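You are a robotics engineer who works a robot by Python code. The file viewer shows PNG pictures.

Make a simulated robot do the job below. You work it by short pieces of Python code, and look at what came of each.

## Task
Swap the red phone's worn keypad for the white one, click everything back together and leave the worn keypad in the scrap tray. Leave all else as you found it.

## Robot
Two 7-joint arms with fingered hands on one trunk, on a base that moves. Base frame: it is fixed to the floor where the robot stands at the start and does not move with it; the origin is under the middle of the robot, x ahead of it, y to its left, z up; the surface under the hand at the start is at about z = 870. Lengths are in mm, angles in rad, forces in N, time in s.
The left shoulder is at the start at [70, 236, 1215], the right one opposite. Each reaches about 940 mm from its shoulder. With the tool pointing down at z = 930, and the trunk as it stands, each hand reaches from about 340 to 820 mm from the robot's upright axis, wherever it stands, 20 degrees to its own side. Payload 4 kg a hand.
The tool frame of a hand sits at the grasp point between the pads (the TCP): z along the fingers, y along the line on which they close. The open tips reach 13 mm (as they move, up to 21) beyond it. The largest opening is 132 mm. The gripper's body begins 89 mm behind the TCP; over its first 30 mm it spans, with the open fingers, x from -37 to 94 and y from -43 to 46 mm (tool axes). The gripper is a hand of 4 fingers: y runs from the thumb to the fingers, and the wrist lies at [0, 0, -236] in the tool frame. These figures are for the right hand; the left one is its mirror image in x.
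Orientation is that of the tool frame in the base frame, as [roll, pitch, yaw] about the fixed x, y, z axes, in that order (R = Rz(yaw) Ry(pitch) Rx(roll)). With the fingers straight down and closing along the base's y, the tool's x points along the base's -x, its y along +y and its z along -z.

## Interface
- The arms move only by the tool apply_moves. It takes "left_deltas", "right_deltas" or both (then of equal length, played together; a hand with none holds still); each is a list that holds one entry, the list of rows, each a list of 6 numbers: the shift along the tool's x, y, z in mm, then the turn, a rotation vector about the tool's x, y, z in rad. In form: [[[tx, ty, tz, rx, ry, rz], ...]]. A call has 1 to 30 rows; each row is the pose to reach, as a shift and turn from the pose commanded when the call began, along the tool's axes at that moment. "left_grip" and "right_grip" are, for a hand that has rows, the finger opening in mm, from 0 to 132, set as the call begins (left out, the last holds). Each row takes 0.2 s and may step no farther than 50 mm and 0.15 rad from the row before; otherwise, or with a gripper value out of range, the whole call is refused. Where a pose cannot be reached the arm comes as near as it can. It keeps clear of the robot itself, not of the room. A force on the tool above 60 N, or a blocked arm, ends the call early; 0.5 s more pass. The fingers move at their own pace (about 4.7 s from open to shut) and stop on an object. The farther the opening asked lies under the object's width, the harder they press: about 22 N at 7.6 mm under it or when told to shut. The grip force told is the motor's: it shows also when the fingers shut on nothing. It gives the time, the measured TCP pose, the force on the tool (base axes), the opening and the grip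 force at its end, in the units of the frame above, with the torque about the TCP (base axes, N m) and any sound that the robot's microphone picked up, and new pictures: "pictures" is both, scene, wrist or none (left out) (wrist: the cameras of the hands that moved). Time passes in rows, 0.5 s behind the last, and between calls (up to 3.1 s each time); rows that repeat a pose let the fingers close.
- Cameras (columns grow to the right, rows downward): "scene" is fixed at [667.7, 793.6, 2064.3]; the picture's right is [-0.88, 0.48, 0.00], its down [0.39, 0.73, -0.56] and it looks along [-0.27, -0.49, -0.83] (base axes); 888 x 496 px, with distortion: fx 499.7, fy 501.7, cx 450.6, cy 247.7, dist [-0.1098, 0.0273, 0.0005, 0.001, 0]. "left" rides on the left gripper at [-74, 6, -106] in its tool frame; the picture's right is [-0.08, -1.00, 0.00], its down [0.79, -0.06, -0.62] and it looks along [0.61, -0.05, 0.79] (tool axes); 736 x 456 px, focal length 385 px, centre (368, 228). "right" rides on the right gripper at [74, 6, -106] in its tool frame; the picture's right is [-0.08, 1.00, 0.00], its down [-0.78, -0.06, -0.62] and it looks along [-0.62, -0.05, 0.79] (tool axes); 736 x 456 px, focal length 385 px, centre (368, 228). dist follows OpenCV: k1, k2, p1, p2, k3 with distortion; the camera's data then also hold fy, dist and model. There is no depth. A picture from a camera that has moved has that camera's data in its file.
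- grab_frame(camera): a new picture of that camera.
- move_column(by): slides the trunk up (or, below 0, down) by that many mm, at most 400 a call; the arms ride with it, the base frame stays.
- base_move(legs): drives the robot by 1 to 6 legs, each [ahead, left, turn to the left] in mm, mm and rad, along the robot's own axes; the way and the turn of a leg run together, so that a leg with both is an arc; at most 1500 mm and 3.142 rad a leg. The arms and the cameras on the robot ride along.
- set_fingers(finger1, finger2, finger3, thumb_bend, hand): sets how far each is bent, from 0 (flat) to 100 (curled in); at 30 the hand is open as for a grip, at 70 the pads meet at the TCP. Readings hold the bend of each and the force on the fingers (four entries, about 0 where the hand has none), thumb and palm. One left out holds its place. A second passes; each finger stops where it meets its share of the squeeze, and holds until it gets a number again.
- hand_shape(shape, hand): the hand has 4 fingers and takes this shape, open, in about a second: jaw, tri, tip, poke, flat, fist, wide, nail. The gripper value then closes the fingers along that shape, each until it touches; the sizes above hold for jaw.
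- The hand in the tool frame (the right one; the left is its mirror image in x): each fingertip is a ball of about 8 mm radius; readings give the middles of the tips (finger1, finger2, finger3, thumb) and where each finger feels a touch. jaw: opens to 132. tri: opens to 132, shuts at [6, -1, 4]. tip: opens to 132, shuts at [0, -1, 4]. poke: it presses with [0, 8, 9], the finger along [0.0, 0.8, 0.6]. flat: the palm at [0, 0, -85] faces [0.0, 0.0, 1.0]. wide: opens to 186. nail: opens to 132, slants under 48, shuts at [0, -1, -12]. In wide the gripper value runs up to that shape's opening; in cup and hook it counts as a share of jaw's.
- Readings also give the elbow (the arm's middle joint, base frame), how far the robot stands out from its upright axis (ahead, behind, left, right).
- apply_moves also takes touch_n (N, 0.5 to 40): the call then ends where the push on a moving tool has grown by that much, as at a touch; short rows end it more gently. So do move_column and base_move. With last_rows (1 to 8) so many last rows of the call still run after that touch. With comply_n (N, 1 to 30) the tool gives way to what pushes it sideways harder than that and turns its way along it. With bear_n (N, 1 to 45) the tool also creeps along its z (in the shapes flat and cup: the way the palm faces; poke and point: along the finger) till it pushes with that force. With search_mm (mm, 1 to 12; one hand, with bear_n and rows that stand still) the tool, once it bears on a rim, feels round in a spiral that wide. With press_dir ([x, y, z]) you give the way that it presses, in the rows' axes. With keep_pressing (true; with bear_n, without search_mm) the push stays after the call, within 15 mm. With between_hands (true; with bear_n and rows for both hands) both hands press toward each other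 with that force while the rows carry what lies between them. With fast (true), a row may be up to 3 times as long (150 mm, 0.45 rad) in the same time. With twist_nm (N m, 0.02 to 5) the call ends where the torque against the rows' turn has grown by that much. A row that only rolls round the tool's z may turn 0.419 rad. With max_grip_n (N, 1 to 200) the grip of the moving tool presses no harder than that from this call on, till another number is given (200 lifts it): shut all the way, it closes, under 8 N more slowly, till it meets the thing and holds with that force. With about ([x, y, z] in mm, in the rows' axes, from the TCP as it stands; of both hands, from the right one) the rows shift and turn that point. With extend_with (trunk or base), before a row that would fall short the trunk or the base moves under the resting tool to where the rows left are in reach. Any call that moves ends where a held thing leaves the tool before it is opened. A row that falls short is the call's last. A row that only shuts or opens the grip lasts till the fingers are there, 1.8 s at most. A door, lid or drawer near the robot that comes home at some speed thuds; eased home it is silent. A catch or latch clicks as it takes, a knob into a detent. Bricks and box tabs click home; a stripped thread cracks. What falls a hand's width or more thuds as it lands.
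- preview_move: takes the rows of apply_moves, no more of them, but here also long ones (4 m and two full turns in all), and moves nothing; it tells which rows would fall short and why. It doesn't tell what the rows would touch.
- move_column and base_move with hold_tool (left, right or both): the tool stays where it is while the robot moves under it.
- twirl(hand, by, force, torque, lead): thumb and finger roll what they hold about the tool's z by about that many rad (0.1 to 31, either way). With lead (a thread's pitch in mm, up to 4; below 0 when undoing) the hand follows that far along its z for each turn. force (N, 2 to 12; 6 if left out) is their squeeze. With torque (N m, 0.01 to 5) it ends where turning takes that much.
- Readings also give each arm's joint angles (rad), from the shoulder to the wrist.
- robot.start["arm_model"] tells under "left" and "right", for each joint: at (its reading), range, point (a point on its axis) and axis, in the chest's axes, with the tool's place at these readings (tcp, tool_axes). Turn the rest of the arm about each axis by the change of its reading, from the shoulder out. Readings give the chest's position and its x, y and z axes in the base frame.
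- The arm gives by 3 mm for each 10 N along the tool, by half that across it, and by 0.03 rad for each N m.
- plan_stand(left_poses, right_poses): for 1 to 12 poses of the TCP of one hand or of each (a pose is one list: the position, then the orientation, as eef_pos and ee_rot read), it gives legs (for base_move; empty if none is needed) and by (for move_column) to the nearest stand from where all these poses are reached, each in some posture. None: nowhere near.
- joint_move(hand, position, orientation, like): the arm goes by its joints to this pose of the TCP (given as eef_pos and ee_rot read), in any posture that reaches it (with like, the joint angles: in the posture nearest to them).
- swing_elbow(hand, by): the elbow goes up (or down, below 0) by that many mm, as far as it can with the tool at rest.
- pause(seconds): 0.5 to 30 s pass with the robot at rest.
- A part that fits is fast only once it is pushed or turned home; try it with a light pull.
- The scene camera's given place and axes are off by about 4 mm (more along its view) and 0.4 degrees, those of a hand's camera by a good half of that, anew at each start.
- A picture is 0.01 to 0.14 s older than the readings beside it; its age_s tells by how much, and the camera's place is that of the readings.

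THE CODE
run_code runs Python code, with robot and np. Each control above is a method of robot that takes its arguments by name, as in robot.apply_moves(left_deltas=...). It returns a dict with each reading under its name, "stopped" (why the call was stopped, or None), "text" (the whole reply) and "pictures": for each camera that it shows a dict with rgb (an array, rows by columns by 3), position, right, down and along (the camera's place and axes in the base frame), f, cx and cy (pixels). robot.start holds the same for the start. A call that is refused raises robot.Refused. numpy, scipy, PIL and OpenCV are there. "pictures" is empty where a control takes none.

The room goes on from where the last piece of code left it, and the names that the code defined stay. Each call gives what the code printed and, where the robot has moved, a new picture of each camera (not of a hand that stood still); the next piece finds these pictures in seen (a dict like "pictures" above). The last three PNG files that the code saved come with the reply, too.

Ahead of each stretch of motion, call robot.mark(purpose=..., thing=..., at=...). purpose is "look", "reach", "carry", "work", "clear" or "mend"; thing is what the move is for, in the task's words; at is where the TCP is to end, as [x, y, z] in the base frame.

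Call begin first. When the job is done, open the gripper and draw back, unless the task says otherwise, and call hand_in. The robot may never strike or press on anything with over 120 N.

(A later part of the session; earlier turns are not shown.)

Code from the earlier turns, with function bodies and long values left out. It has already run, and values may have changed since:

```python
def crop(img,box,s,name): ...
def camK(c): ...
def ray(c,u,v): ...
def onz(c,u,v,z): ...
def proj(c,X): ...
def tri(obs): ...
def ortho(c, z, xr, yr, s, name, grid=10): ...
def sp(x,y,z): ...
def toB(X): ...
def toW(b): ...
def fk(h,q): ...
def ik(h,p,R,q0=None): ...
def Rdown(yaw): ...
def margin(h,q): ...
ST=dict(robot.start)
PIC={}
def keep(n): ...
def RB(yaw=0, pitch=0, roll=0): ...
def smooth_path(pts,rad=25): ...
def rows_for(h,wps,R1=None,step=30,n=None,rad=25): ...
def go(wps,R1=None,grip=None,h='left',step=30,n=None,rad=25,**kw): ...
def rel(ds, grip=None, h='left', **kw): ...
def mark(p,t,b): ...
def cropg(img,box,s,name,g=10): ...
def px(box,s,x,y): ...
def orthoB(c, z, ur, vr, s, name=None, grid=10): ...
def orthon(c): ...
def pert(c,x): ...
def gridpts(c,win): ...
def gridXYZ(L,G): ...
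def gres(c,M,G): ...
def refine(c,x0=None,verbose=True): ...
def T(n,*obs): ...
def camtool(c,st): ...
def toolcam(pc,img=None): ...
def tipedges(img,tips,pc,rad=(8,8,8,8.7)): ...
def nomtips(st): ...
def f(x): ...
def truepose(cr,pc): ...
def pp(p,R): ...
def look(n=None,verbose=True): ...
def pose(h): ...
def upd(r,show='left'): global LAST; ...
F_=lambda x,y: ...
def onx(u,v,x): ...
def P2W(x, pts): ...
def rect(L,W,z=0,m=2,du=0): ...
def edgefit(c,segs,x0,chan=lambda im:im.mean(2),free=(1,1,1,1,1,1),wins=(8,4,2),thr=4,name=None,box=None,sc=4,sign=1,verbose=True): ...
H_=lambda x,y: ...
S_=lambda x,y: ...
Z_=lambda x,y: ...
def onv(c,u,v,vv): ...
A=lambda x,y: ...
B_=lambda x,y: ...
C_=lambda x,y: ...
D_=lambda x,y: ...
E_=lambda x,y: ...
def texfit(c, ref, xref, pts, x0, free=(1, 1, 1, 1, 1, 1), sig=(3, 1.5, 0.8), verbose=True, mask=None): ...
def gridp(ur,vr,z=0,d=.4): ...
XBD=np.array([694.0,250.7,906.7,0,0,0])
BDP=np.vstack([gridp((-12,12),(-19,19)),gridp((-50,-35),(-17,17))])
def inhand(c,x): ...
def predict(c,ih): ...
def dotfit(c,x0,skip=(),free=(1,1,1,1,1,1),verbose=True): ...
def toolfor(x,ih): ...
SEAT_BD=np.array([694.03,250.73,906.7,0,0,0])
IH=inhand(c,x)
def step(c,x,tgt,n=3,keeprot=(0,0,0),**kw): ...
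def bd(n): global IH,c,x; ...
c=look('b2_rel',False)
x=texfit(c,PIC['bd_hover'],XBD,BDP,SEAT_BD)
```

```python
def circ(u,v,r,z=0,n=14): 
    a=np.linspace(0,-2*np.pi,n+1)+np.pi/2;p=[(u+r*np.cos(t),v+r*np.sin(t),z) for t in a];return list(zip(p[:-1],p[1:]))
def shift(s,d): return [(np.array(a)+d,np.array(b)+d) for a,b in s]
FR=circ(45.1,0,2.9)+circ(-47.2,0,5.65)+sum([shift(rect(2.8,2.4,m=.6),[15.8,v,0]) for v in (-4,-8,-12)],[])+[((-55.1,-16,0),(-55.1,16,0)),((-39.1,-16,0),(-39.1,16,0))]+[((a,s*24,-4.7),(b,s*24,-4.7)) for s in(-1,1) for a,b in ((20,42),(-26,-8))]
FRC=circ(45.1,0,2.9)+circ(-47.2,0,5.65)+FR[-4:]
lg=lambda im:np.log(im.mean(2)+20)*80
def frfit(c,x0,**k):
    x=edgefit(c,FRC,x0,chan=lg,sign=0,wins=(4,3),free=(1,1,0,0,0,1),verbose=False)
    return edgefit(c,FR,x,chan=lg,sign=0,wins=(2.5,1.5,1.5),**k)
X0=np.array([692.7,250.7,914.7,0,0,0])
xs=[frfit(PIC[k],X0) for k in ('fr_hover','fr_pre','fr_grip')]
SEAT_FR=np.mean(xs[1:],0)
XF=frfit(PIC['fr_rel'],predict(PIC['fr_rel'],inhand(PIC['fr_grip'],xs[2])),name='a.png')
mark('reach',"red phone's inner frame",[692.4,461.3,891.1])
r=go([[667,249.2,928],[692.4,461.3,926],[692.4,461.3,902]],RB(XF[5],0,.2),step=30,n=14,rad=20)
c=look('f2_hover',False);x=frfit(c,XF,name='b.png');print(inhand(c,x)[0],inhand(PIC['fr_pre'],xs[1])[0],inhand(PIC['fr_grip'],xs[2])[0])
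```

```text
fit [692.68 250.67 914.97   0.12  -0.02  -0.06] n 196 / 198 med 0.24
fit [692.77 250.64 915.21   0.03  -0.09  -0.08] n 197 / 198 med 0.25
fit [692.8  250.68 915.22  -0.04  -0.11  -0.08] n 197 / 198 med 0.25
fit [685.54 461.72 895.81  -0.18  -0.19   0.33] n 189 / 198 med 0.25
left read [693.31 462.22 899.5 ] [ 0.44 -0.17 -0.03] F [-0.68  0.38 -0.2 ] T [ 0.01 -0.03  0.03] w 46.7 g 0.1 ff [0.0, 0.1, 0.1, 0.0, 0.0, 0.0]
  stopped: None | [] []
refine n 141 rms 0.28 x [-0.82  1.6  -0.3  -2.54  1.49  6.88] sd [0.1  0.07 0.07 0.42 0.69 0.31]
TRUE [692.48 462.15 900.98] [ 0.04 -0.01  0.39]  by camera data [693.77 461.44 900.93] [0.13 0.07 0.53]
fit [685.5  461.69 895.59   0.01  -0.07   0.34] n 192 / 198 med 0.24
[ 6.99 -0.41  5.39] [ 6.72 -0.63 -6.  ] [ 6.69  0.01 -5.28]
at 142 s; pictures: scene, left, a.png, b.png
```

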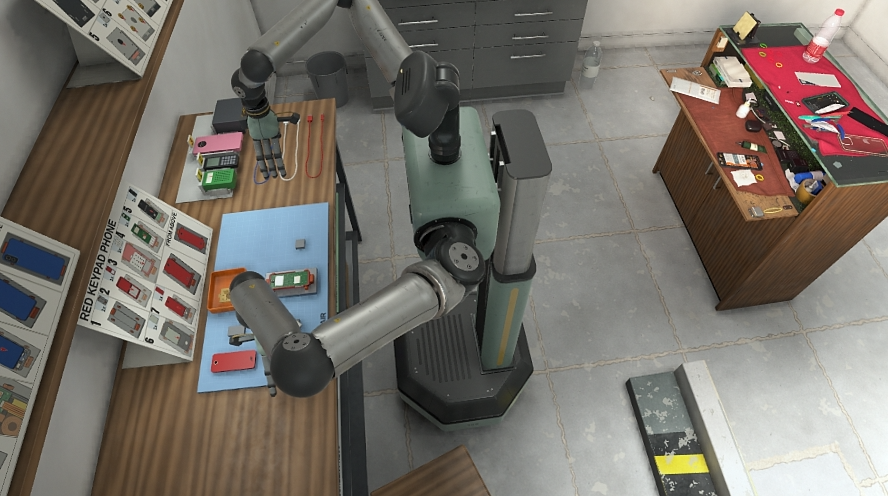

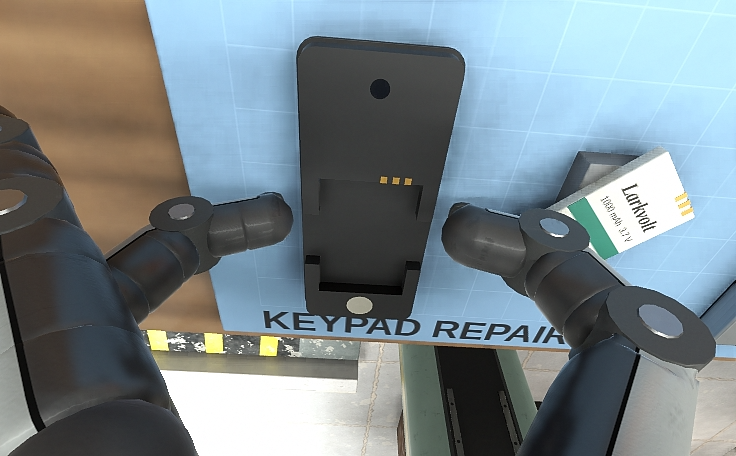

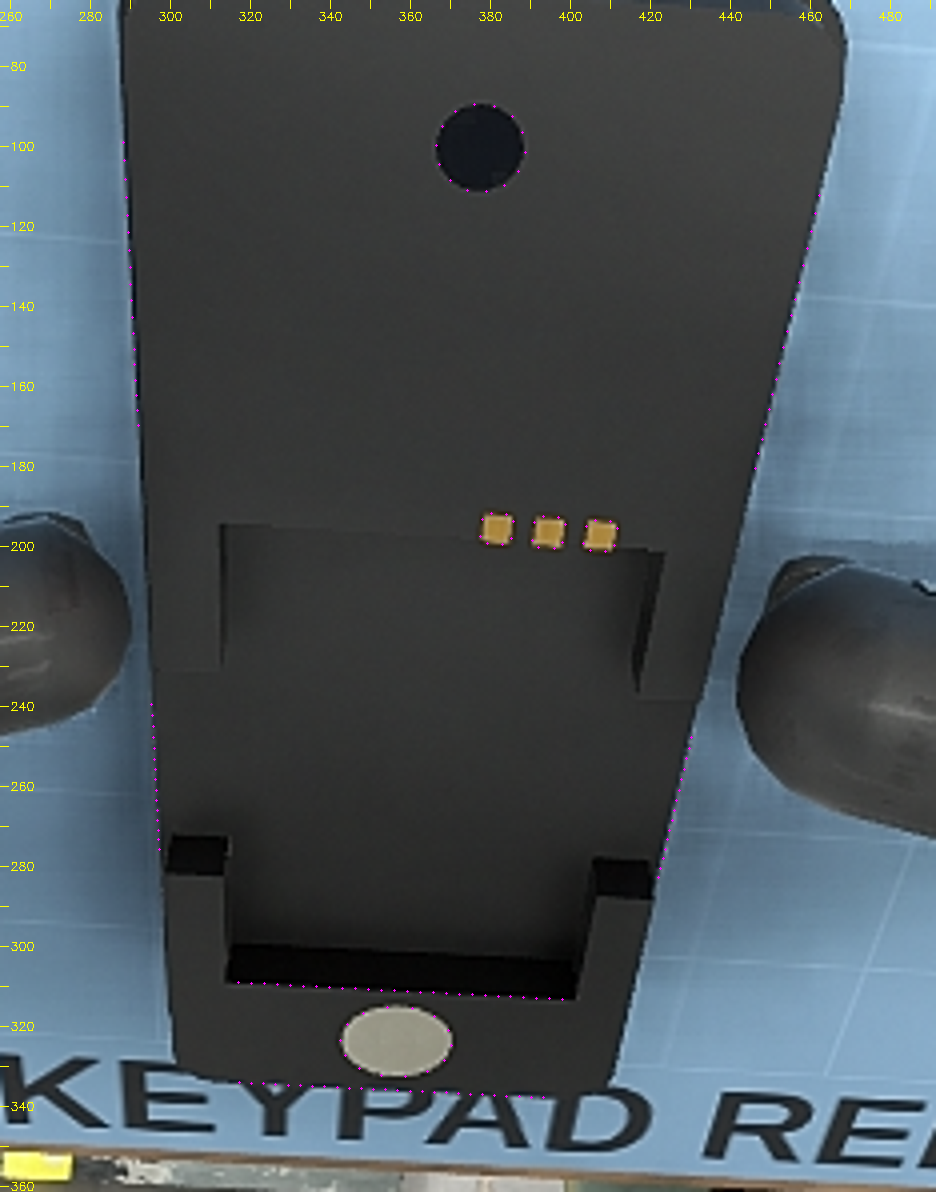

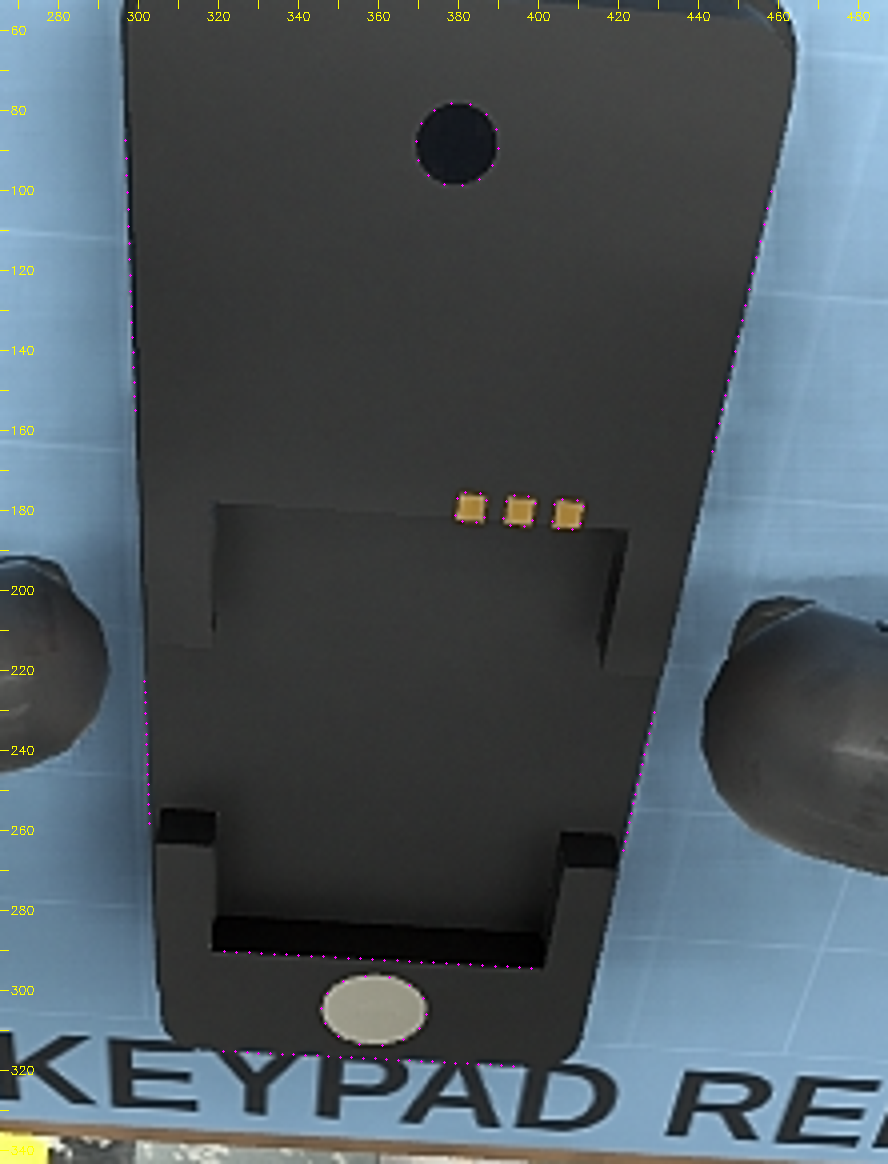

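```python
def fr(n,x0=None):
    global c,x,IH
    c=look(n,False);x=frfit(c,predict(c,IH) if x0 is None else x0);IH=inhand(c,x);print(IH[0],'ERR',x-SEAT_FR)
r=go([[692.3,461.8,890.3]],RB(XF[5],0,.1),n=4,grip=43)
fr('f2_pre',XF)
if -6.6<IH[0][2]<-4.9:
    r=rel([[0,0,0]]*4,grip=25,max_grip_n=14);fr('f2_grip')
```

```text
left read [694.86 461.52 888.2 ] [ 0.44 -0.17 -0.03] F [0.53 0.31 0.4 ] T [ 0.04 -0.03  0.02] w 42.1 g 0.0 ff [0.1, 0.1, 0.0, 0.0, 0.0, 0.0]
  stopped: None | [] []
refine n 135 rms 0.35 x [-0.63  1.95  0.19 -2.39  3.39  7.83] sd [0.1  0.08 0.08 0.52 0.8  0.38]
TRUE [693.03 460.62 890.79] [0.04 0.01 0.4 ]  by camera data [694.32 459.61 890.11] [ 0.12 -0.02  0.47]
fit [685.51 461.69 895.73  -0.12  -0.12   0.33] n 187 / 198 med 0.24
[ 7.51  1.13 -4.94] ERR [ -7.28 211.03 -19.48  -0.12  -0.01   0.41]
left read [694.82 461.61 888.6 ] [ 0.32 -0.17 -0.03] F [0.02 0.22 0.5 ] T [-0.06  0.04  0.05] w 37.6 g 14.1 ff [0.0, 11.5, 0.1, 0.1, 11.1, 0.1]
  stopped: None | [] [('left_touch', [None, [-0.2, 23.6, -2.5], None, [0.6, -21.3, -3.4]])]
refine n 136 rms 0.3 x [-0.78  1.98  0.17 -2.44  2.94  7.87] sd [0.09 0.08 0.07 0.47 0.72 0.34]
TRUE [692.88 460.76 891.13] [ 0.01 -0.03  0.41]  by camera data [694.27 459.73 890.5 ] [ 0.09 -0.03  0.48]
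fit [685.59 461.47 895.89   0.34  -0.18   0.23] n 191 / 198 med 0.24
[ 7.29  0.77 -4.75] ERR [ -7.2  210.81 -19.33   0.35  -0.08   0.32]
at 145 s; pictures: scene, left
```

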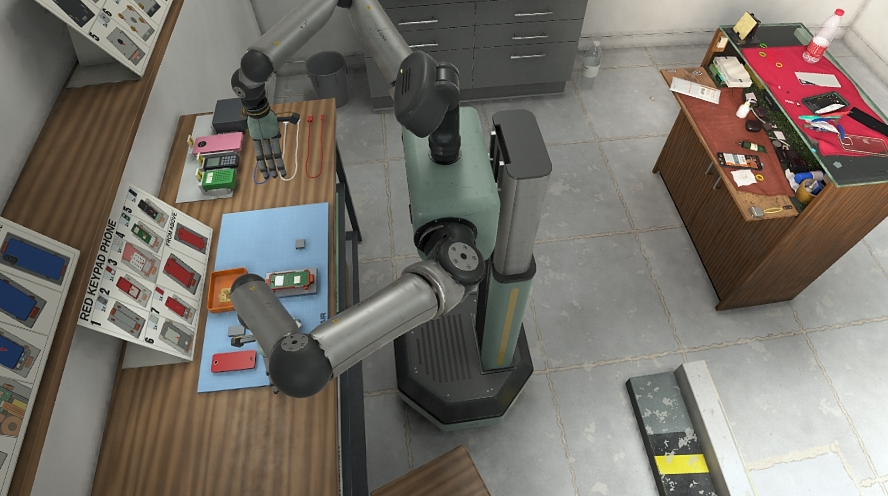

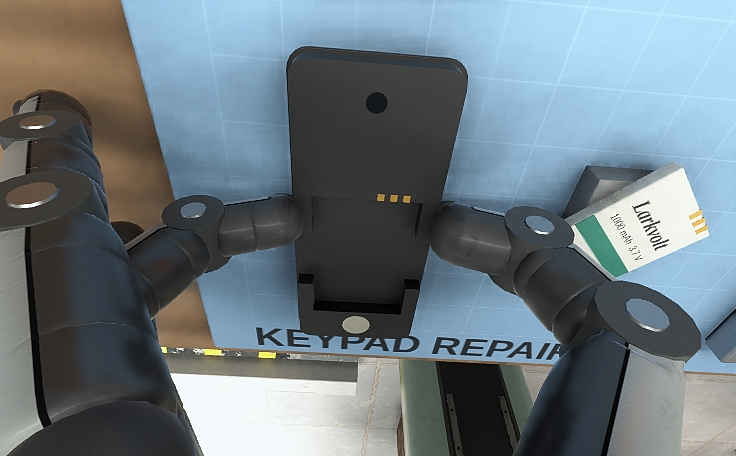

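```python
mark('carry',"red phone's inner frame",toolfor(SEAT_FR,IH)[0])
p,R=toolfor(SEAT_FR+[0,0,14,0,0,0],IH)
r=go([[692.9,460.8,940],[p[0],p[1],940],p],R,step=28,n=16,rad=22);fr('f2_h1')
if r['stopped'] is None and ST['left_grasp_force']>8:
    r=step(c,x,SEAT_FR+[0,0,7,0,0,0],n=4);fr('f2_h2')
```

```text
left read [698.14 249.64 920.7 ] [-0.09 -0.06 -0.71] F [-0.1   0.82 -0.1 ] T [-0.02 -0.02  0.04] w 37.3 g 14.3 ff [0.0, 11.3, 0.0, 0.0, 11.4, 0.0]
  stopped: None | [] [('left_touch', [None, [-0.1, 22.9, -3.2], None, [1.0, -23.1, -3.3]])]
refine n 233 rms 0.24 x [ 0.76 -0.4   0.16 -0.46  3.83  8.49] sd [0.07 0.06 0.04 0.28 0.45 0.15]
TRUE [698.25 248.86 923.08] [-0.19  0.15 -0.1 ]  by camera data [698.19 250.06 922.4 ] [-0.22  0.1  -0.06]
fit [691.01 249.55 927.83   0.27  -0.05  -0.3 ] n 198 / 198 med 0.26
[ 7.25  0.66 -4.74] ERR [-1.77 -1.11 12.62  0.28  0.06 -0.22]
left read [698.92 251.54 916.1 ] [-0.09 -0.06 -0.6 ] F [ 0.46 -0.36  0.3 ] T [ 0.03 -0.02  0.01] w 37.3 g 14.1 ff [0.0, 11.3, 0.1, 0.0, 11.3, 0.0]
  stopped: None | [] [('left_touch', [None, [0.4, 22.6, -3.5], None, [1.2, -23.3, -3.7]])]
refine n 218 rms 0.24 x [ 0.35  0.47  0.64 -1.16  3.95  7.62] sd [0.07 0.06 0.04 0.28 0.43 0.17]
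TRUE [700.38 251.13 918.57] [-0.17  0.17 -0.07]  by camera data [700.75 251.46 917.4 ] [-0.16  0.11  0.02]
fit [693.15 251.81 923.33   0.14  -0.05  -0.23] n 192 / 198 med 0.25
[ 7.24  0.65 -4.76] ERR [ 0.36  1.15  8.12  0.15  0.06 -0.15]
at 150 s; pictures: scene, left
```

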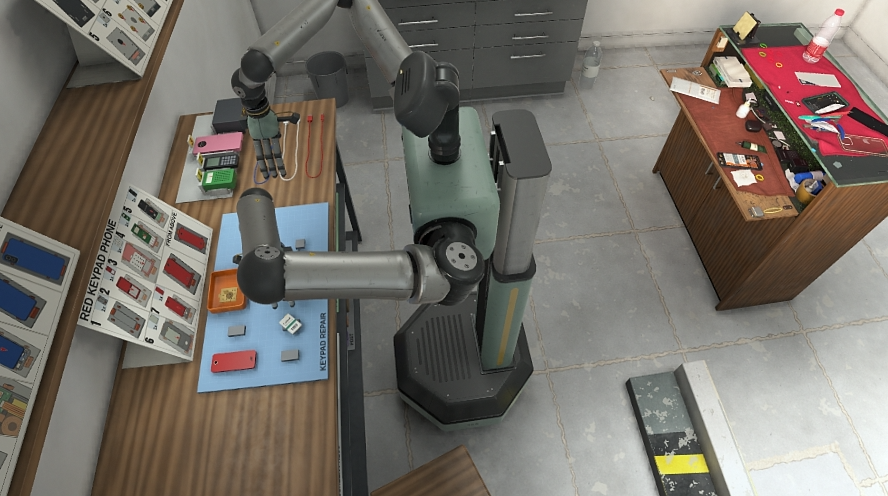

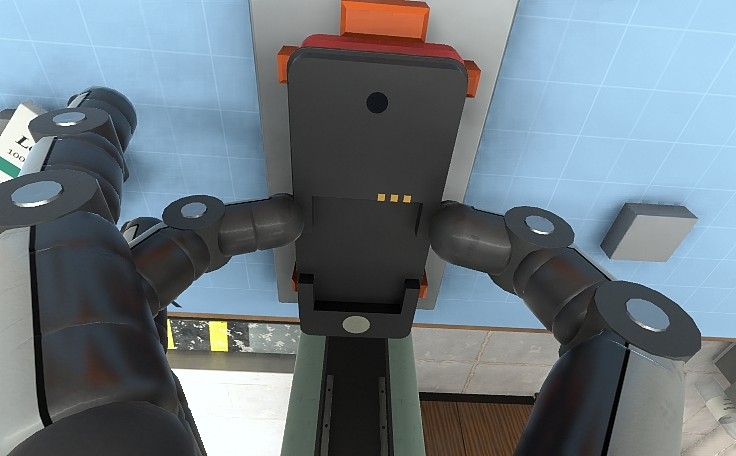

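```python
r=step(c,x,SEAT_FR+[0,0.1,6,0,0,0],n=2,keeprot=(1,1,0));fr('f2_h3')
e=x-SEAT_FR
if abs(e[0])<.5 and abs(e[1])<.5:
    r=step(c,x,SEAT_FR+[0,0,2.8,0,0,0],n=3,keeprot=(1,1,1));fr('f2_h4')
```

```text
left read [699.39 249.15 914.3 ] [-0.44  0.   -0.03] F [0.41 0.05 0.  ] T [-0.01 -0.    0.01] w 37.3 g 14.3 ff [0.0, 11.4, 0.0, 0.1, 11.3, 0.0]
  stopped: None | [] [('left_touch', [None, [-0.8, 22.7, -2.8], None, [1.4, -22.9, -2.5]])]
refine n 215 rms 0.24 x [ 0.73  0.98  0.15 -0.77  3.63  6.92] sd [0.06 0.06 0.04 0.28 0.43 0.17]
TRUE [700.25 249.6  916.11] [-0.63  0.3   0.43]  by camera data [700.21 249.33 915.46] [-0.65  0.26  0.56]
fit [693.02 250.26 920.89  -0.24   0.08   0.25] n 196 / 198 med 0.25
[ 7.24  0.66 -4.75] ERR [ 0.24 -0.4   5.67 -0.24  0.19  0.33]
left read [698.7  251.56 911.3 ] [-0.32  0.   -0.14] F [ 0.72 -0.48  0.7 ] T [ 0.03  0.04 -0.01] w 37.3 g 14.3 ff [0.0, 11.6, 0.0, 0.0, 11.9, 0.0]
  stopped: None | [] [('left_touch', [None, [0.2, 23.2, -2.8], None, [1.1, -23.6, -3.2]])]
refine n 213 rms 0.24 x [ 0.53  0.26  0.87 -0.4   3.64  7.03] sd [0.06 0.06 0.04 0.29 0.43 0.18]
TRUE [699.8  250.31 913.57] [-0.59  0.34  0.4 ]  by camera data [699.96 250.73 912.2 ] [-0.62  0.3   0.53]
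fit [692.64 250.93 918.54  -0.     0.79   0.2 ] n 194 / 198 med 0.25
[ 7.18  0.61 -4.93] ERR [-0.14  0.26  3.32  0.    0.9   0.28]
at 152 s; pictures: scene, left
```

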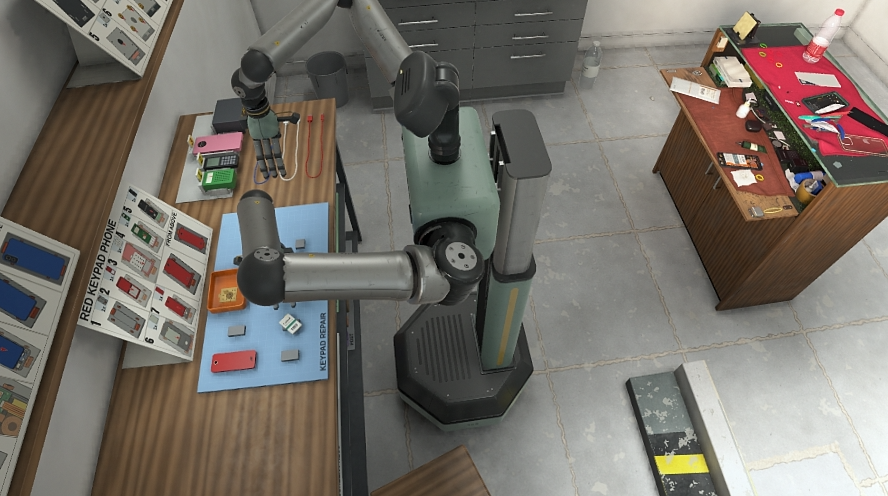

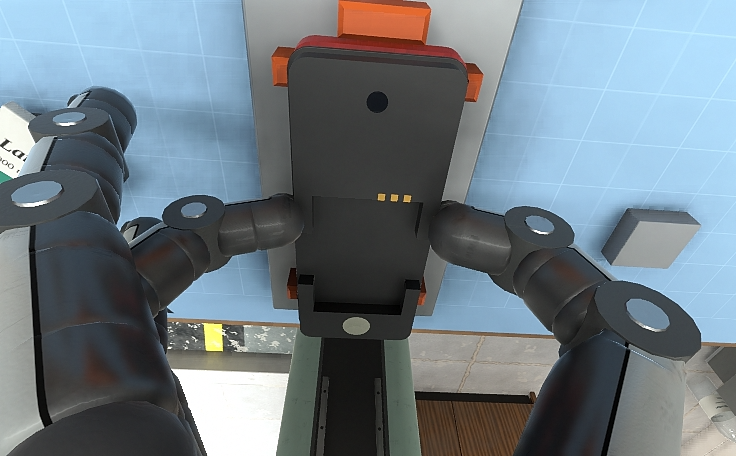

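```python
r=rel([[.35,-.15,0,0,0,-.25],[.35,-.15,-.5,0,0,-.25]]);fr('f2_h5')
```

```text
left read [700.04 251.11 909.6 ] [-0.44 -0.29 -0.6 ] F [-1.07  0.56  0.5 ] T [-0.02 -0.02 -0.02] w 37.3 g 13.3 ff [0.0, 11.6, 0.0, 0.0, 11.8, 0.1]
  stopped: None | [] [('left_touch', [None, [-0.2, 23.0, -3.3], None, [0.5, -23.1, -2.9]])]
refine n 206 rms 0.24 x [ 0.08  0.51  0.96 -0.86  3.37  7.72] sd [0.06 0.06 0.04 0.28 0.42 0.17]
TRUE [700.19 250.09 912.43] [-0.6  -0.15 -0.15]  by camera data [700.77 250.35 910.99] [-0.61 -0.18 -0.06]
fit [692.93 250.73 917.15  -0.04  -0.31  -0.3 ] n 196 / 198 med 0.25
[ 7.25  0.57 -4.75] ERR [ 0.14  0.07  1.94 -0.04 -0.21 -0.22]
at 152 s; pictures: scene
```

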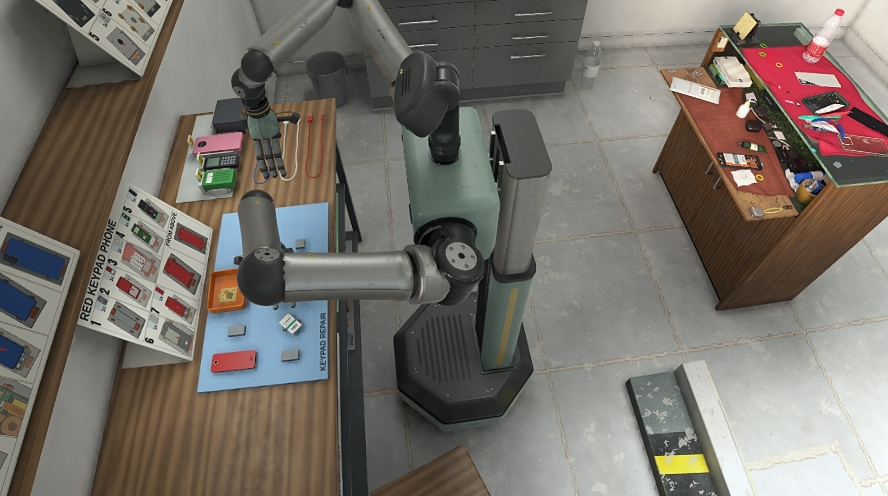

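```python
mark('work',"red phone's inner frame",[700,250.1,909])
r=rel([[0,0,-z] for z in (1,2,3,4,5,6,7,8)],touch_n=12);fr('f2_press',SEAT_FR)
```

```text
left read [700.37 249.95 906.7 ] [-0.32 -0.57 -0.54] F [-2.06  0.93 12.2 ] T [ 0.11  0.01 -0.01] w 38.9 g 14.1 ff [0.0, 15.9, 0.0, 0.0, 14.2, 0.0]
  stopped: None | ['heard: snap'] [('left_touch', [None, [0.1, 22.4, -4.2], None, [0.6, -22.4, -4.0]])]
refine n 200 rms 0.24 x [-0.17  0.21  0.54 -1.95  3.07  8.17] sd [0.06 0.06 0.04 0.29 0.4  0.18]
TRUE [700.17 249.63 908.97] [-0.4  -0.25 -0.07]  by camera data [700.96 250.35 907.96] [-0.35 -0.26 -0.02]
fit [692.81 250.77 915.11  -0.25   0.06  -0.26] n 197 / 198 med 0.25
[ 7.33  1.08 -6.19] ERR [ 0.02  0.11 -0.1  -0.25  0.16 -0.18]
at 154 s; pictures: scene, left
```

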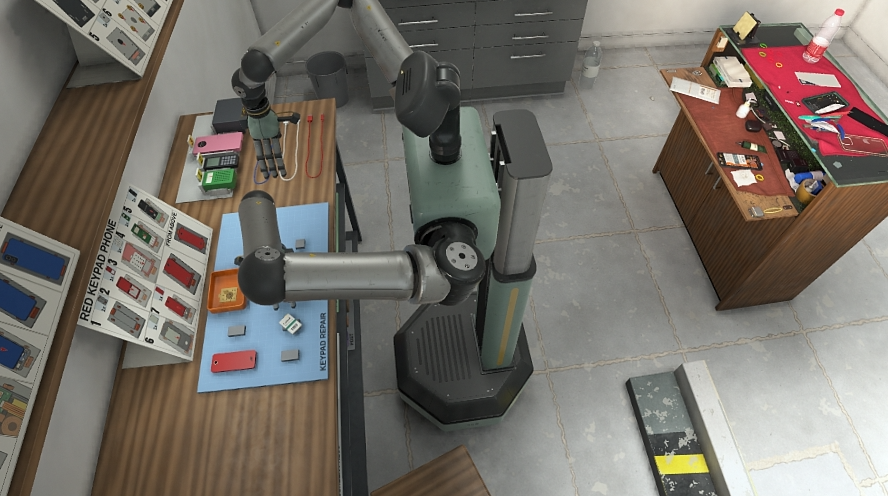

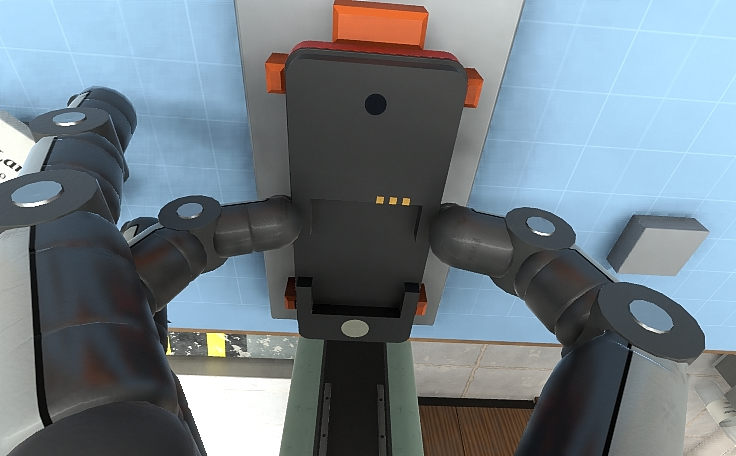

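```python
r=rel([[0,0,z] for z in (2.5,5,6.5,7.4)]);fr('f2_test',SEAT_FR)
```

```text
left read [700.87 250.89 908.9 ] [-0.15 -0.29 -0.6 ] F [-1.34  0.99 -4.2 ] T [ 0.12 -0.05  0.  ] w 37.0 g 13.7 ff [0.1, 11.8, 0.1, 0.0, 10.2, 0.0]
  stopped: None | [] [('left_touch', [None, [-0.8, 22.9, -3.3], None, [1.1, -21.8, -3.0]])]
refine n 199 rms 0.24 x [-0.86  0.98  1.04 -2.02  5.05  7.63] sd [0.06 0.06 0.04 0.29 0.4  0.19]
TRUE [700.13 249.99 909.66] [-0.36 -0.09 -0.08]  by camera data [701.83 249.9  908.01] [-0.3  -0.21  0.01]
fit [692.78 250.76 915.16  -0.2   -0.09  -0.26] n 197 / 198 med 0.25
[ 7.34  0.72 -5.52] ERR [-0.    0.1  -0.06 -0.19  0.01 -0.18]
at 155 s; pictures: scene
```

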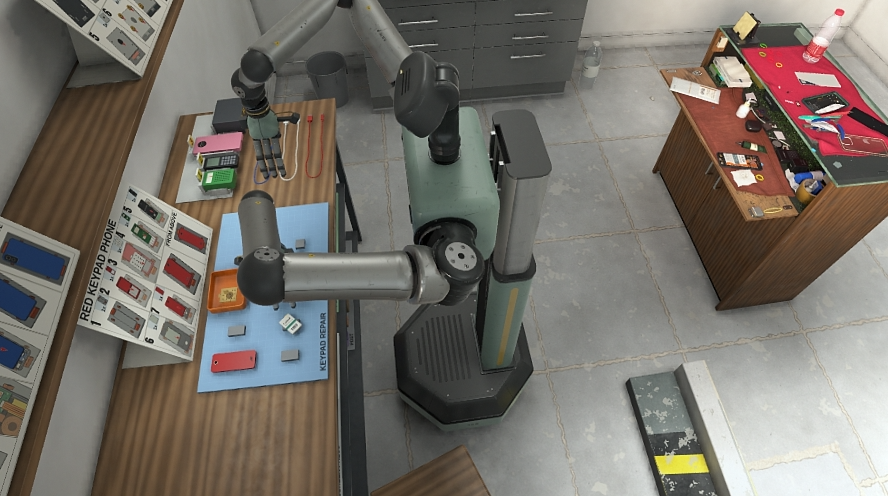

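```python
XBT=np.array([680.7,250.75,914.7,0,0,0]);BTP=gridp((-22,17),(-12,12))
def bt(n,x0=None):
    global c,x,IH
    c=look(n,False);x=texfit(c,PIC['bat_pre0'],XBT,BTP,predict(c,IH) if x0 is None else x0,sig=(3,1.5,.8));IH=inhand(c,x);print(IH[0],'ERR',x-XBT)
for k in ('bat_hover','bat_pre','bat_grip'): texfit(PIC[k],PIC['bat_pre0'],XBT,BTP,XBT)
xx=texfit(PIC['bat_pull2'],PIC['bat_pre0'],XBT,BTP,XBT+[0,0,2,0,0,0]);ihb=inhand(PIC['bat_pull2'],xx);print(ihb[0])
XB1=texfit(PIC['bat_rel'],PIC['bat_pre0'],XBT,BTP,predict(PIC['bat_rel'],ihb))
mark('clear',"red phone's inner frame",[700,250,912])
r=rel([[0,0,-.5]]*2,grip=43);fr('f2_rel',SEAT_FR)
mark('reach',"red phone's battery",[XB1[0],XB1[1],XB1[2]-5])
r=go([[700,250.5,930],[XB1[0],XB1[1],926],[XB1[0],XB1[1],900]],RB(XB1[5],0,.2),step=28,n=11,rad=18,grip=37)
bt('t2_hover',XB1)
```

```text
tex [680.79 250.79 914.8    0.02  -0.1    0.01] corr 0.917
tex [680.75 250.75 914.86   0.09  -0.03   0.03] corr 0.928
tex [680.76 250.76 914.84   0.08  -0.16  -0.07] corr 0.94
tex [680.84 250.72 916.73   0.58   0.05  -0.19] corr 0.936
[ 0.39 -0.49 -4.43]
tex [687.9  376.56 894.4    0.14  -0.08 -44.91] corr 0.937
left read [699.91 249.77 909.5 ] [-0.15 -0.17 -0.6 ] F [-0.06  0.73  0.8 ] T [0.   0.02 0.01] w 41.5 g 0.1 ff [0.0, 0.1, 0.1, 0.0, 0.0, 0.0]
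  stopped: None | [] []
refine n 216 rms 0.24 x [ 0.07  0.47  0.82 -1.81  3.27  7.86] sd [0.06 0.06 0.04 0.27 0.39 0.18]
TRUE [700.38 250.25 911.32] [-0.29 -0.02 -0.09]  by camera data [700.95 250.67 910.02] [-0.25 -0.04 -0.01]
fit [692.84 250.73 915.26  -0.04  -0.14  -0.26] n 196 / 198 med 0.25
[ 7.53  0.44 -3.94] ERR [ 0.06  0.06  0.04 -0.04 -0.04 -0.18]
left read [688.72 376.1  898.5 ] [ -0.03  -0.23 -45.  ] F [-0.06 -0.13 -0.4 ] T [ 0.02 -0.02 -0.01] w 36.7 g 0.1 ff [0.0, 0.1, 0.0, 0.0, 0.0, 0.1]
  stopped: None | [] []
refine n 261 rms 0.29 x [-0.07  1.42  0.46 -0.92  1.65  6.69] sd [0.07 0.06 0.04 0.36 0.43 0.25]
TRUE [687.78 377.05 900.29] [ -0.17   0.09 -44.59]  by camera data [688.19 376.37 899.46] [ -0.22   0.14 -44.44]
tex [687.95 376.51 894.45   0.08  -0.19 -44.81] corr 0.947
[-0.51 -0.25  5.84] ERR [  7.25 125.76 -20.25   0.08  -0.19 -44.81]
at 160 s; pictures: scene, left
```

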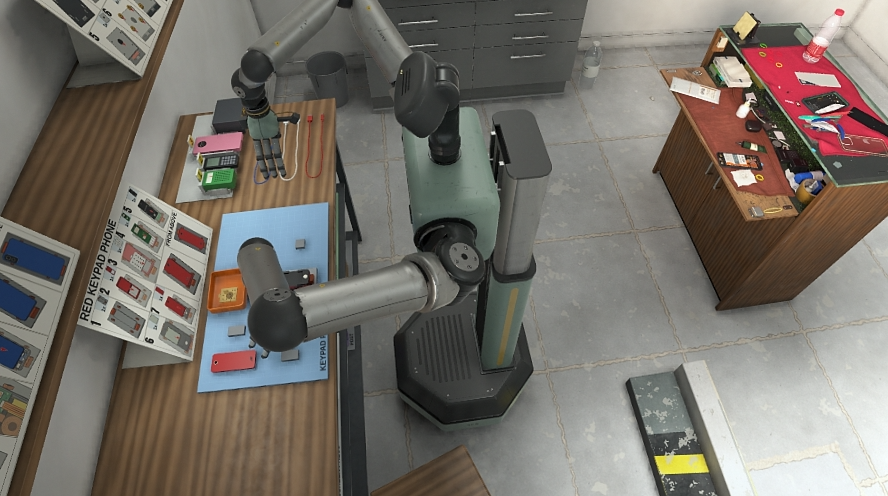

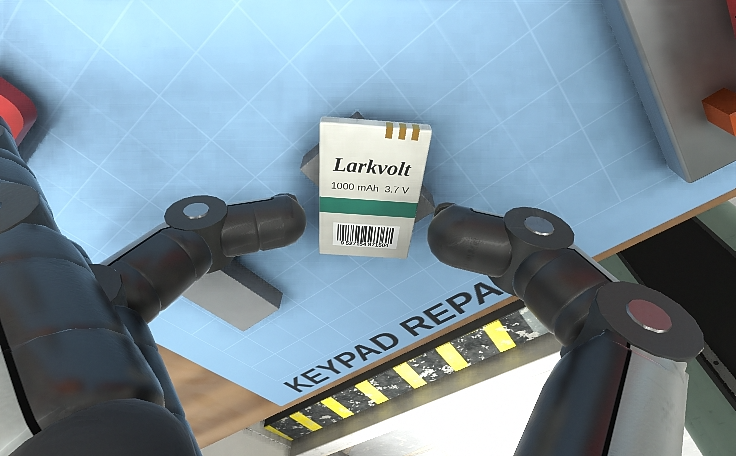

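```python
XB1=x.copy()
r=go([[XB1[0]+.2,XB1[1]+.2,889.3]],RB(XB1[5],0,.1),n=4,grip=33);bt('t2_pre',XB1)
if -6.2<IH[0][2]<-4.4:
    r=rel([[0,0,0]]*4,grip=14,max_grip_n=10);bt('t2_grip')
print(ST['left_fingertips'])
```

```text
left read [687.98 378.07 887.9 ] [  0.26  -0.34 -45.58] F [-0.19 -0.07  0.  ] T [-0.01  0.01 -0.01] w 32.5 g 0.1 ff [0.0, 0.1, 0.1, 0.0, 0.2, 0.0]
  stopped: None | [] []
refine n 247 rms 0.31 x [ 0.59  1.16  0.16 -1.25  3.21  8.42] sd [0.07 0.07 0.04 0.39 0.48 0.28]
TRUE [687.84 377.61 888.96] [  0.14  -0.22 -45.03]  by camera data [687.85 377.33 888.34] [  0.16  -0.23 -44.98]
tex [687.91 376.53 894.42   0.1   -0.06 -44.89] corr 0.932
[-0.83 -0.69 -5.46] ERR [  7.21 125.78 -20.28   0.1   -0.06 -44.89]
left read [688.44 377.71 888.8 ] [  0.26  -0.34 -45.58] F [-0.48  0.99  2.8 ] T [-0.02  0.02 -0.01] w 27.2 g 9.5 ff [0.0, 8.8, 0.1, 0.1, 8.4, 0.0]
  stopped: None | [] [('left_touch', [None, [0.4, 17.0, -3.5], None, [0.5, -17.6, -4.1]])]
refine n 231 rms 0.31 x [-0.54  2.93  2.16  0.03  2.5   8.9 ] sd [0.08 0.07 0.05 0.4  0.53 0.3 ]
TRUE [687.77 378.14 889.12] [  0.15  -0.25 -45.04]  by camera data [688.86 375.98 886.48] [  0.09  -0.28 -45.02]
tex [688.59 377.36 894.35   0.02  -0.04 -45.23] corr 0.946
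[-1.15  0.04 -5.23] ERR [  7.89 126.61 -20.35   0.02  -0.04 -45.23]
[[-23.3, 87.1, -0.6], [0.5, 21.0, -11.0], [23.4, 85.9, 0.7], [-0.8, -24.0, -12.4]]
at 163 s; pictures: scene, left
```

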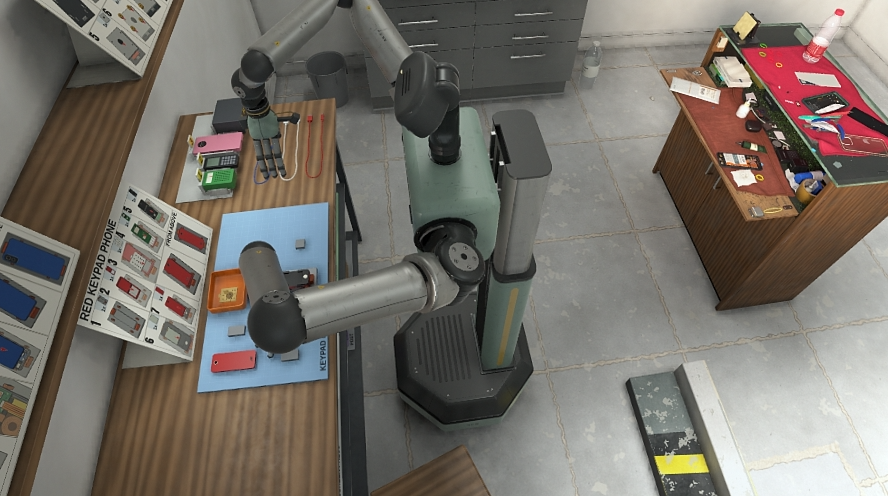

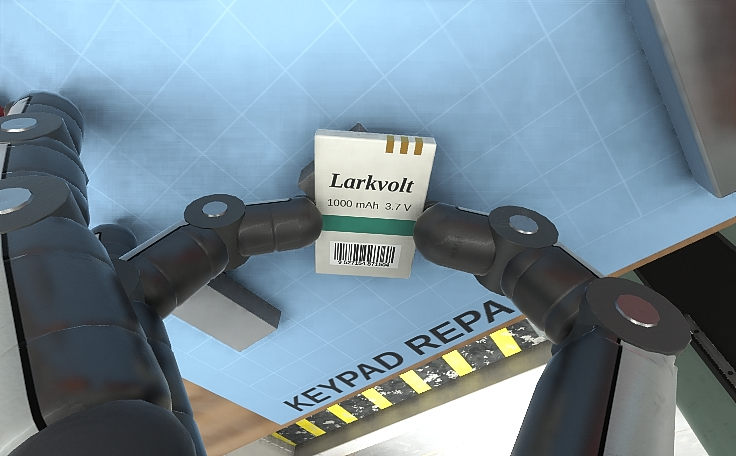

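```python
SEAT_BT=np.array([680.8,250.83,914.82,0,-.05,-.15])
def bt(n,x0=None):
    global c,x,IH
    c=look(n,False);x=texfit(c,PIC['bat_pre0'],XBT,BTP,predict(c,IH) if x0 is None else x0,sig=(3,1.5,.8));IH=inhand(c,x);print(IH[0],'ERR',x-SEAT_BT)
mark('carry',"red phone's battery",toolfor(SEAT_BT,IH)[0])
p,R=toolfor(SEAT_BT+[0,0,14,0,0,0],IH)
r=go([[687.8,378,936],[p[0],p[1],938],p],R,step=26,n=13,rad=20);bt('t2_h1')
if r['stopped'] is None and ST['left_grasp_force']>4:
    r=step(c,x,SEAT_BT+[0,0,8,0,0,0],n=4);bt('t2_h2')
```

```text
left read [678.89 249.08 921.3 ] [ 0.32 -0.29 -0.54] F [-0.05  0.41 -0.3 ] T [-0.02 -0.01 -0.01] w 25.9 g 9.9 ff [0.1, 8.0, 0.0, 0.0, 8.0, 0.0]
  stopped: None | [] [('left_touch', [None, [-0.4, 15.4, -3.3], None, [0.2, -17.9, -3.8]])]
refine n 212 rms 0.26 x [-0.84 -0.16  1.68  0.11  0.34  3.05] sd [0.11 0.09 0.05 0.41 0.68 0.22]
TRUE [678.95 248.37 923.1 ] [ 0.22 -0.2  -0.2 ]  by camera data [680.16 248.86 921.17] [ 0.16 -0.05  0.15]
tex [680.07 248.3  927.87  -0.51   0.12  -0.42] corr 0.933
[-1.13 -0.05 -4.76] ERR [-0.73 -2.53 13.05 -0.51  0.17 -0.27]
left read [680.85 251.53 916.5 ] [ 0.84 -0.86 -0.03] F [0.66 0.79 0.7 ] T [-0.02 -0.02 -0.01] w 25.9 g 9.8 ff [0.0, 8.0, 0.0, 0.1, 7.9, 0.1]
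  stopped: None | [] [('left_touch', [None, [-0.1, 15.8, -2.5], None, [0.5, -17.2, -4.0]])]
refine n 198 rms 0.26 x [ 1.12  0.77  0.31 -2.15  2.67  9.55] sd [0.1  0.09 0.05 0.41 0.65 0.22]
TRUE [680.64 250.88 918.37] [ 0.64 -0.61  0.52]  by camera data [680.09 251.15 917.63] [ 0.7 -0.6  0.5]
tex [681.74 250.78 923.17  -0.12  -0.33   0.31] corr 0.933
[-1.15 -0.05 -4.78] ERR [ 0.94 -0.05  8.35 -0.12 -0.28  0.46]
at 167 s; pictures: scene, left
```

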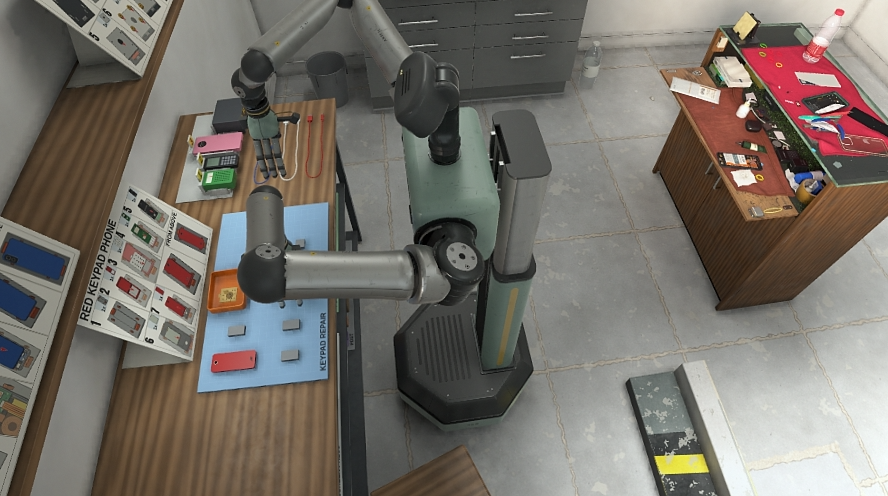

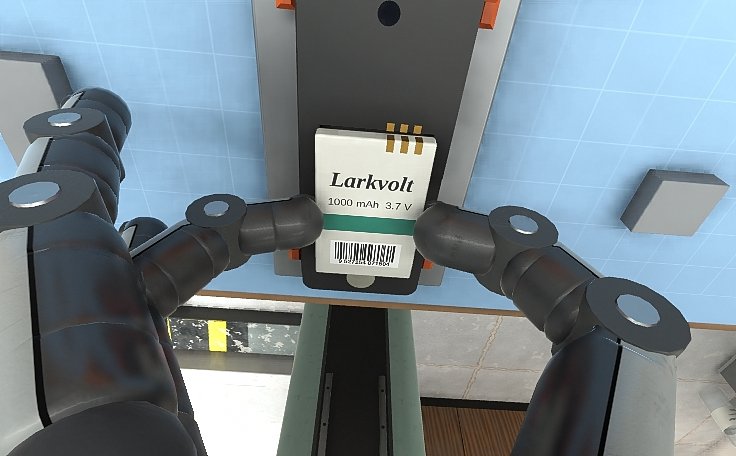

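```python
r=rel([[-.75,0,-1.4,0,0,-.3],[-.75,0,-2.5,0,0,-.3]]);bt('t2_h3')
e=x-SEAT_BT
if abs(e[0])<.4 and abs(e[1])<.4:
    r=step(c,x,SEAT_BT+[e[0]*.3,e[1]*.3,3.2,0,0,0],n=3,keeprot=(1,1,1));bt('t2_h4')
```

```text
left read [679.3  252.23 912.9 ] [ 0.84 -0.8  -0.54] F [ 0.71  0.38 -0.4 ] T [ 0.    0.   -0.02] w 25.9 g 9.7 ff [0.0, 8.1, 0.1, 0.0, 7.9, 0.0]
  stopped: None | [] [('left_touch', [None, [0.9, 15.9, -3.4], None, [0.2, -17.8, -4.4]])]
refine n 187 rms 0.27 x [ 0.37  2.27  0.37 -0.81  0.94  8.45] sd [0.11 0.1  0.05 0.45 0.73 0.23]
TRUE [679.43 251.49 915.48] [ 0.7  -0.57  0.02]  by camera data [679.45 250.04 914.81] [ 0.69 -0.45  0.06]
tex [680.54 251.37 920.29  -0.04  -0.28  -0.19] corr 0.933
[-1.16 -0.05 -4.8 ] ERR [-0.26  0.54  5.47 -0.04 -0.23 -0.04]
at 168 s; pictures: scene
```

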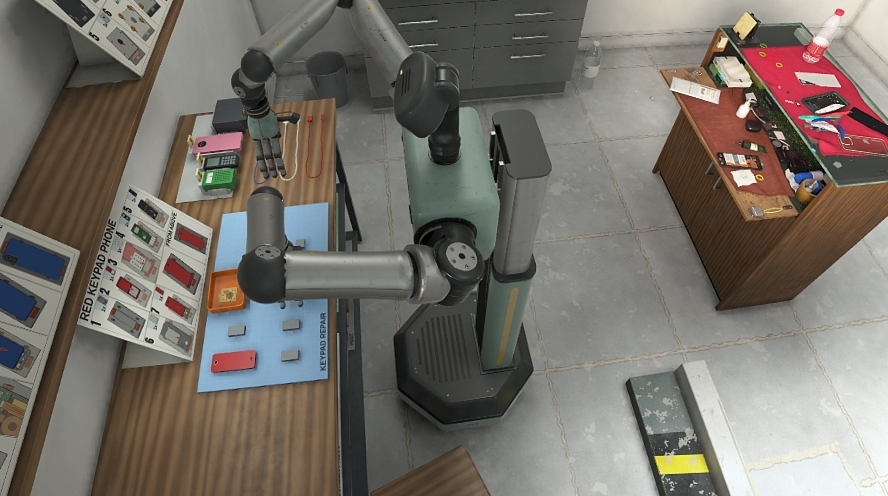

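```python
r=rel([[.15,-.45,-.3],[.15,-.45,-1.1],[.15,-.45,-2.1]]);bt('t2_h4')
```

```text
left read [679.2 250.8 909.6] [ 0.84 -0.8  -0.54] F [-0.29  0.21 -1.4 ] T [-0.01 -0.04 -0.03] w 25.9 g 10.2 ff [0.1, 8.2, 0.0, 0.0, 7.8, 0.0]
  stopped: None | [] [('left_touch', [None, [0.3, 15.2, -3.3], None, [0.7, -19.0, -4.4]])]
refine n 180 rms 0.26 x [-0.73  0.57  0.53 -2.62  2.19  8.55] sd [0.1  0.1  0.05 0.46 0.71 0.24]
TRUE [679.28 250.66 912.94] [ 0.69 -0.57  0.02]  by camera data [680.54 251.12 912.  ] [ 0.78 -0.53  0.06]
tex [680.4  250.58 917.76  -0.11  -0.3   -0.17] corr 0.936
[-1.16 -0.02 -4.8 ] ERR [-0.4  -0.25  2.94 -0.11 -0.25 -0.02]
at 169 s; pictures: scene
```

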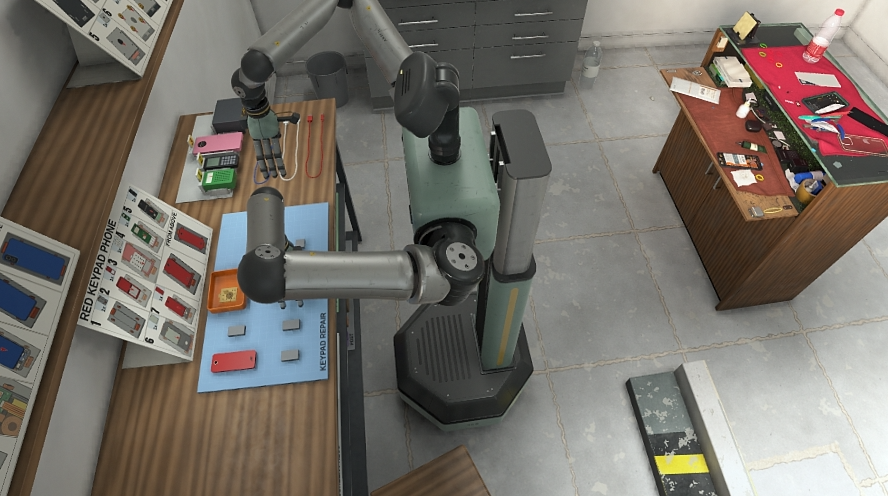

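```python
mark('work',"red phone's battery",[679.6,250.8,909])
r=rel([[.3,.15,-z] for z in (1.2,2.4,3.6,4.8,6,7,8)],touch_n=11);bt('t2_press',SEAT_BT)
```

```text
left read [680.01 250.36 908.1 ] [ 0.89 -0.69 -0.48] F [-1.89  1.32  9.1 ] T [-0.    0.01  0.01] w 27.5 g 10.3 ff [0.1, 12.2, 0.0, 0.0, 11.2, 0.0]
  stopped: None | ['heard: snap'] [('left_touch', [None, [-0.4, 17.1, -3.7], None, [-0.4, -17.2, -3.9]])]
refine n 172 rms 0.28 x [-1.01  0.68  0.47 -1.59  2.67  8.18] sd [0.1  0.1  0.05 0.5  0.72 0.26]
TRUE [679.65 250.7  909.22] [ 0.62 -0.7   0.03]  by camera data [681.23 250.9  908.32] [ 0.66 -0.69  0.08]
tex [680.73 250.87 914.69   0.08  -0.2   -0.15] corr 0.929
[-1.15  0.23 -5.46] ERR [-0.07  0.04 -0.13  0.08 -0.15 -0.  ]
at 170 s; pictures: scene, left
```

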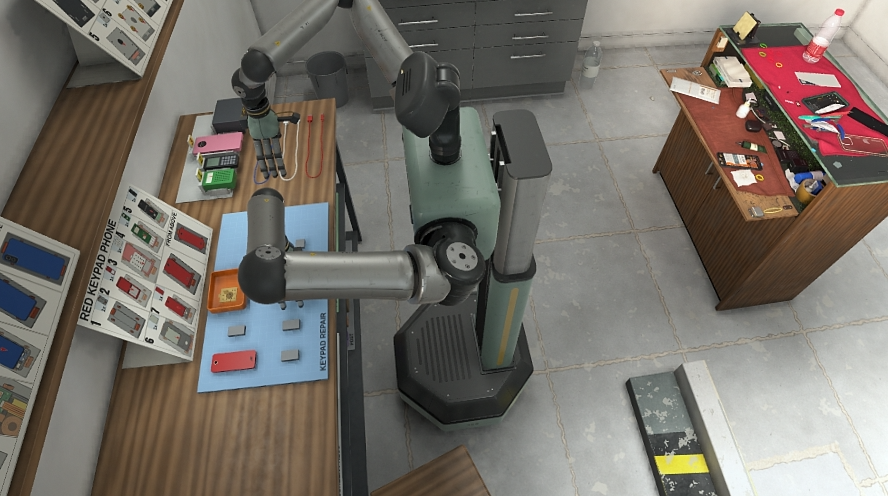

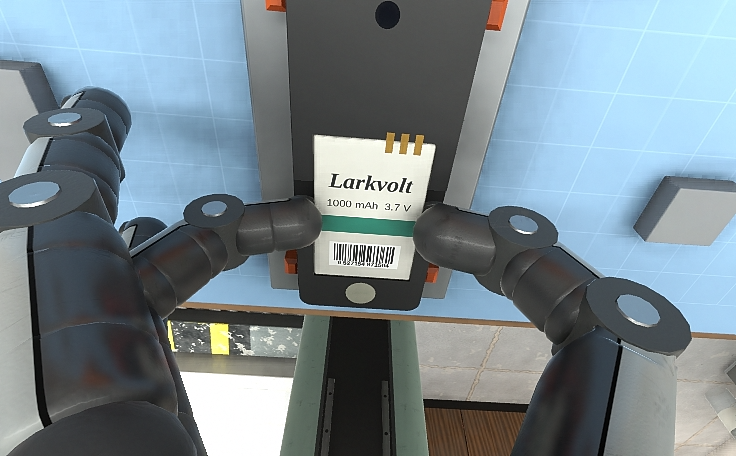

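```python
r=rel([[0,0,z] for z in (2,3.8,4.9)]);bt('t2_test',SEAT_BT)
```

```text
left read [679.97 250.45 908.6 ] [ 0.95 -0.74 -0.54] F [-1.   -1.02 -1.2 ] T [-0.03  0.01 -0.02] w 27.0 g 9.9 ff [0.0, 8.4, 0.0, 0.1, 8.7, 0.0]
  stopped: None | [] [('left_touch', [None, [-0.4, 16.5, -4.1], None, [-0.4, -16.8, -3.3]])]
refine n 172 rms 0.28 x [-1.05  0.54  0.22 -1.7   2.58  8.13] sd [0.11 0.1  0.05 0.5  0.73 0.26]
TRUE [679.66 250.73 909.42] [ 0.64 -0.58  0.01]  by camera data [681.28 251.08 908.77] [ 0.68 -0.56  0.07]
tex [680.78 250.88 914.78   0.09  -0.2   -0.17] corr 0.929
[-1.17  0.21 -5.34] ERR [-0.02  0.05 -0.04  0.09 -0.15 -0.02]
at 171 s; pictures: scene
```

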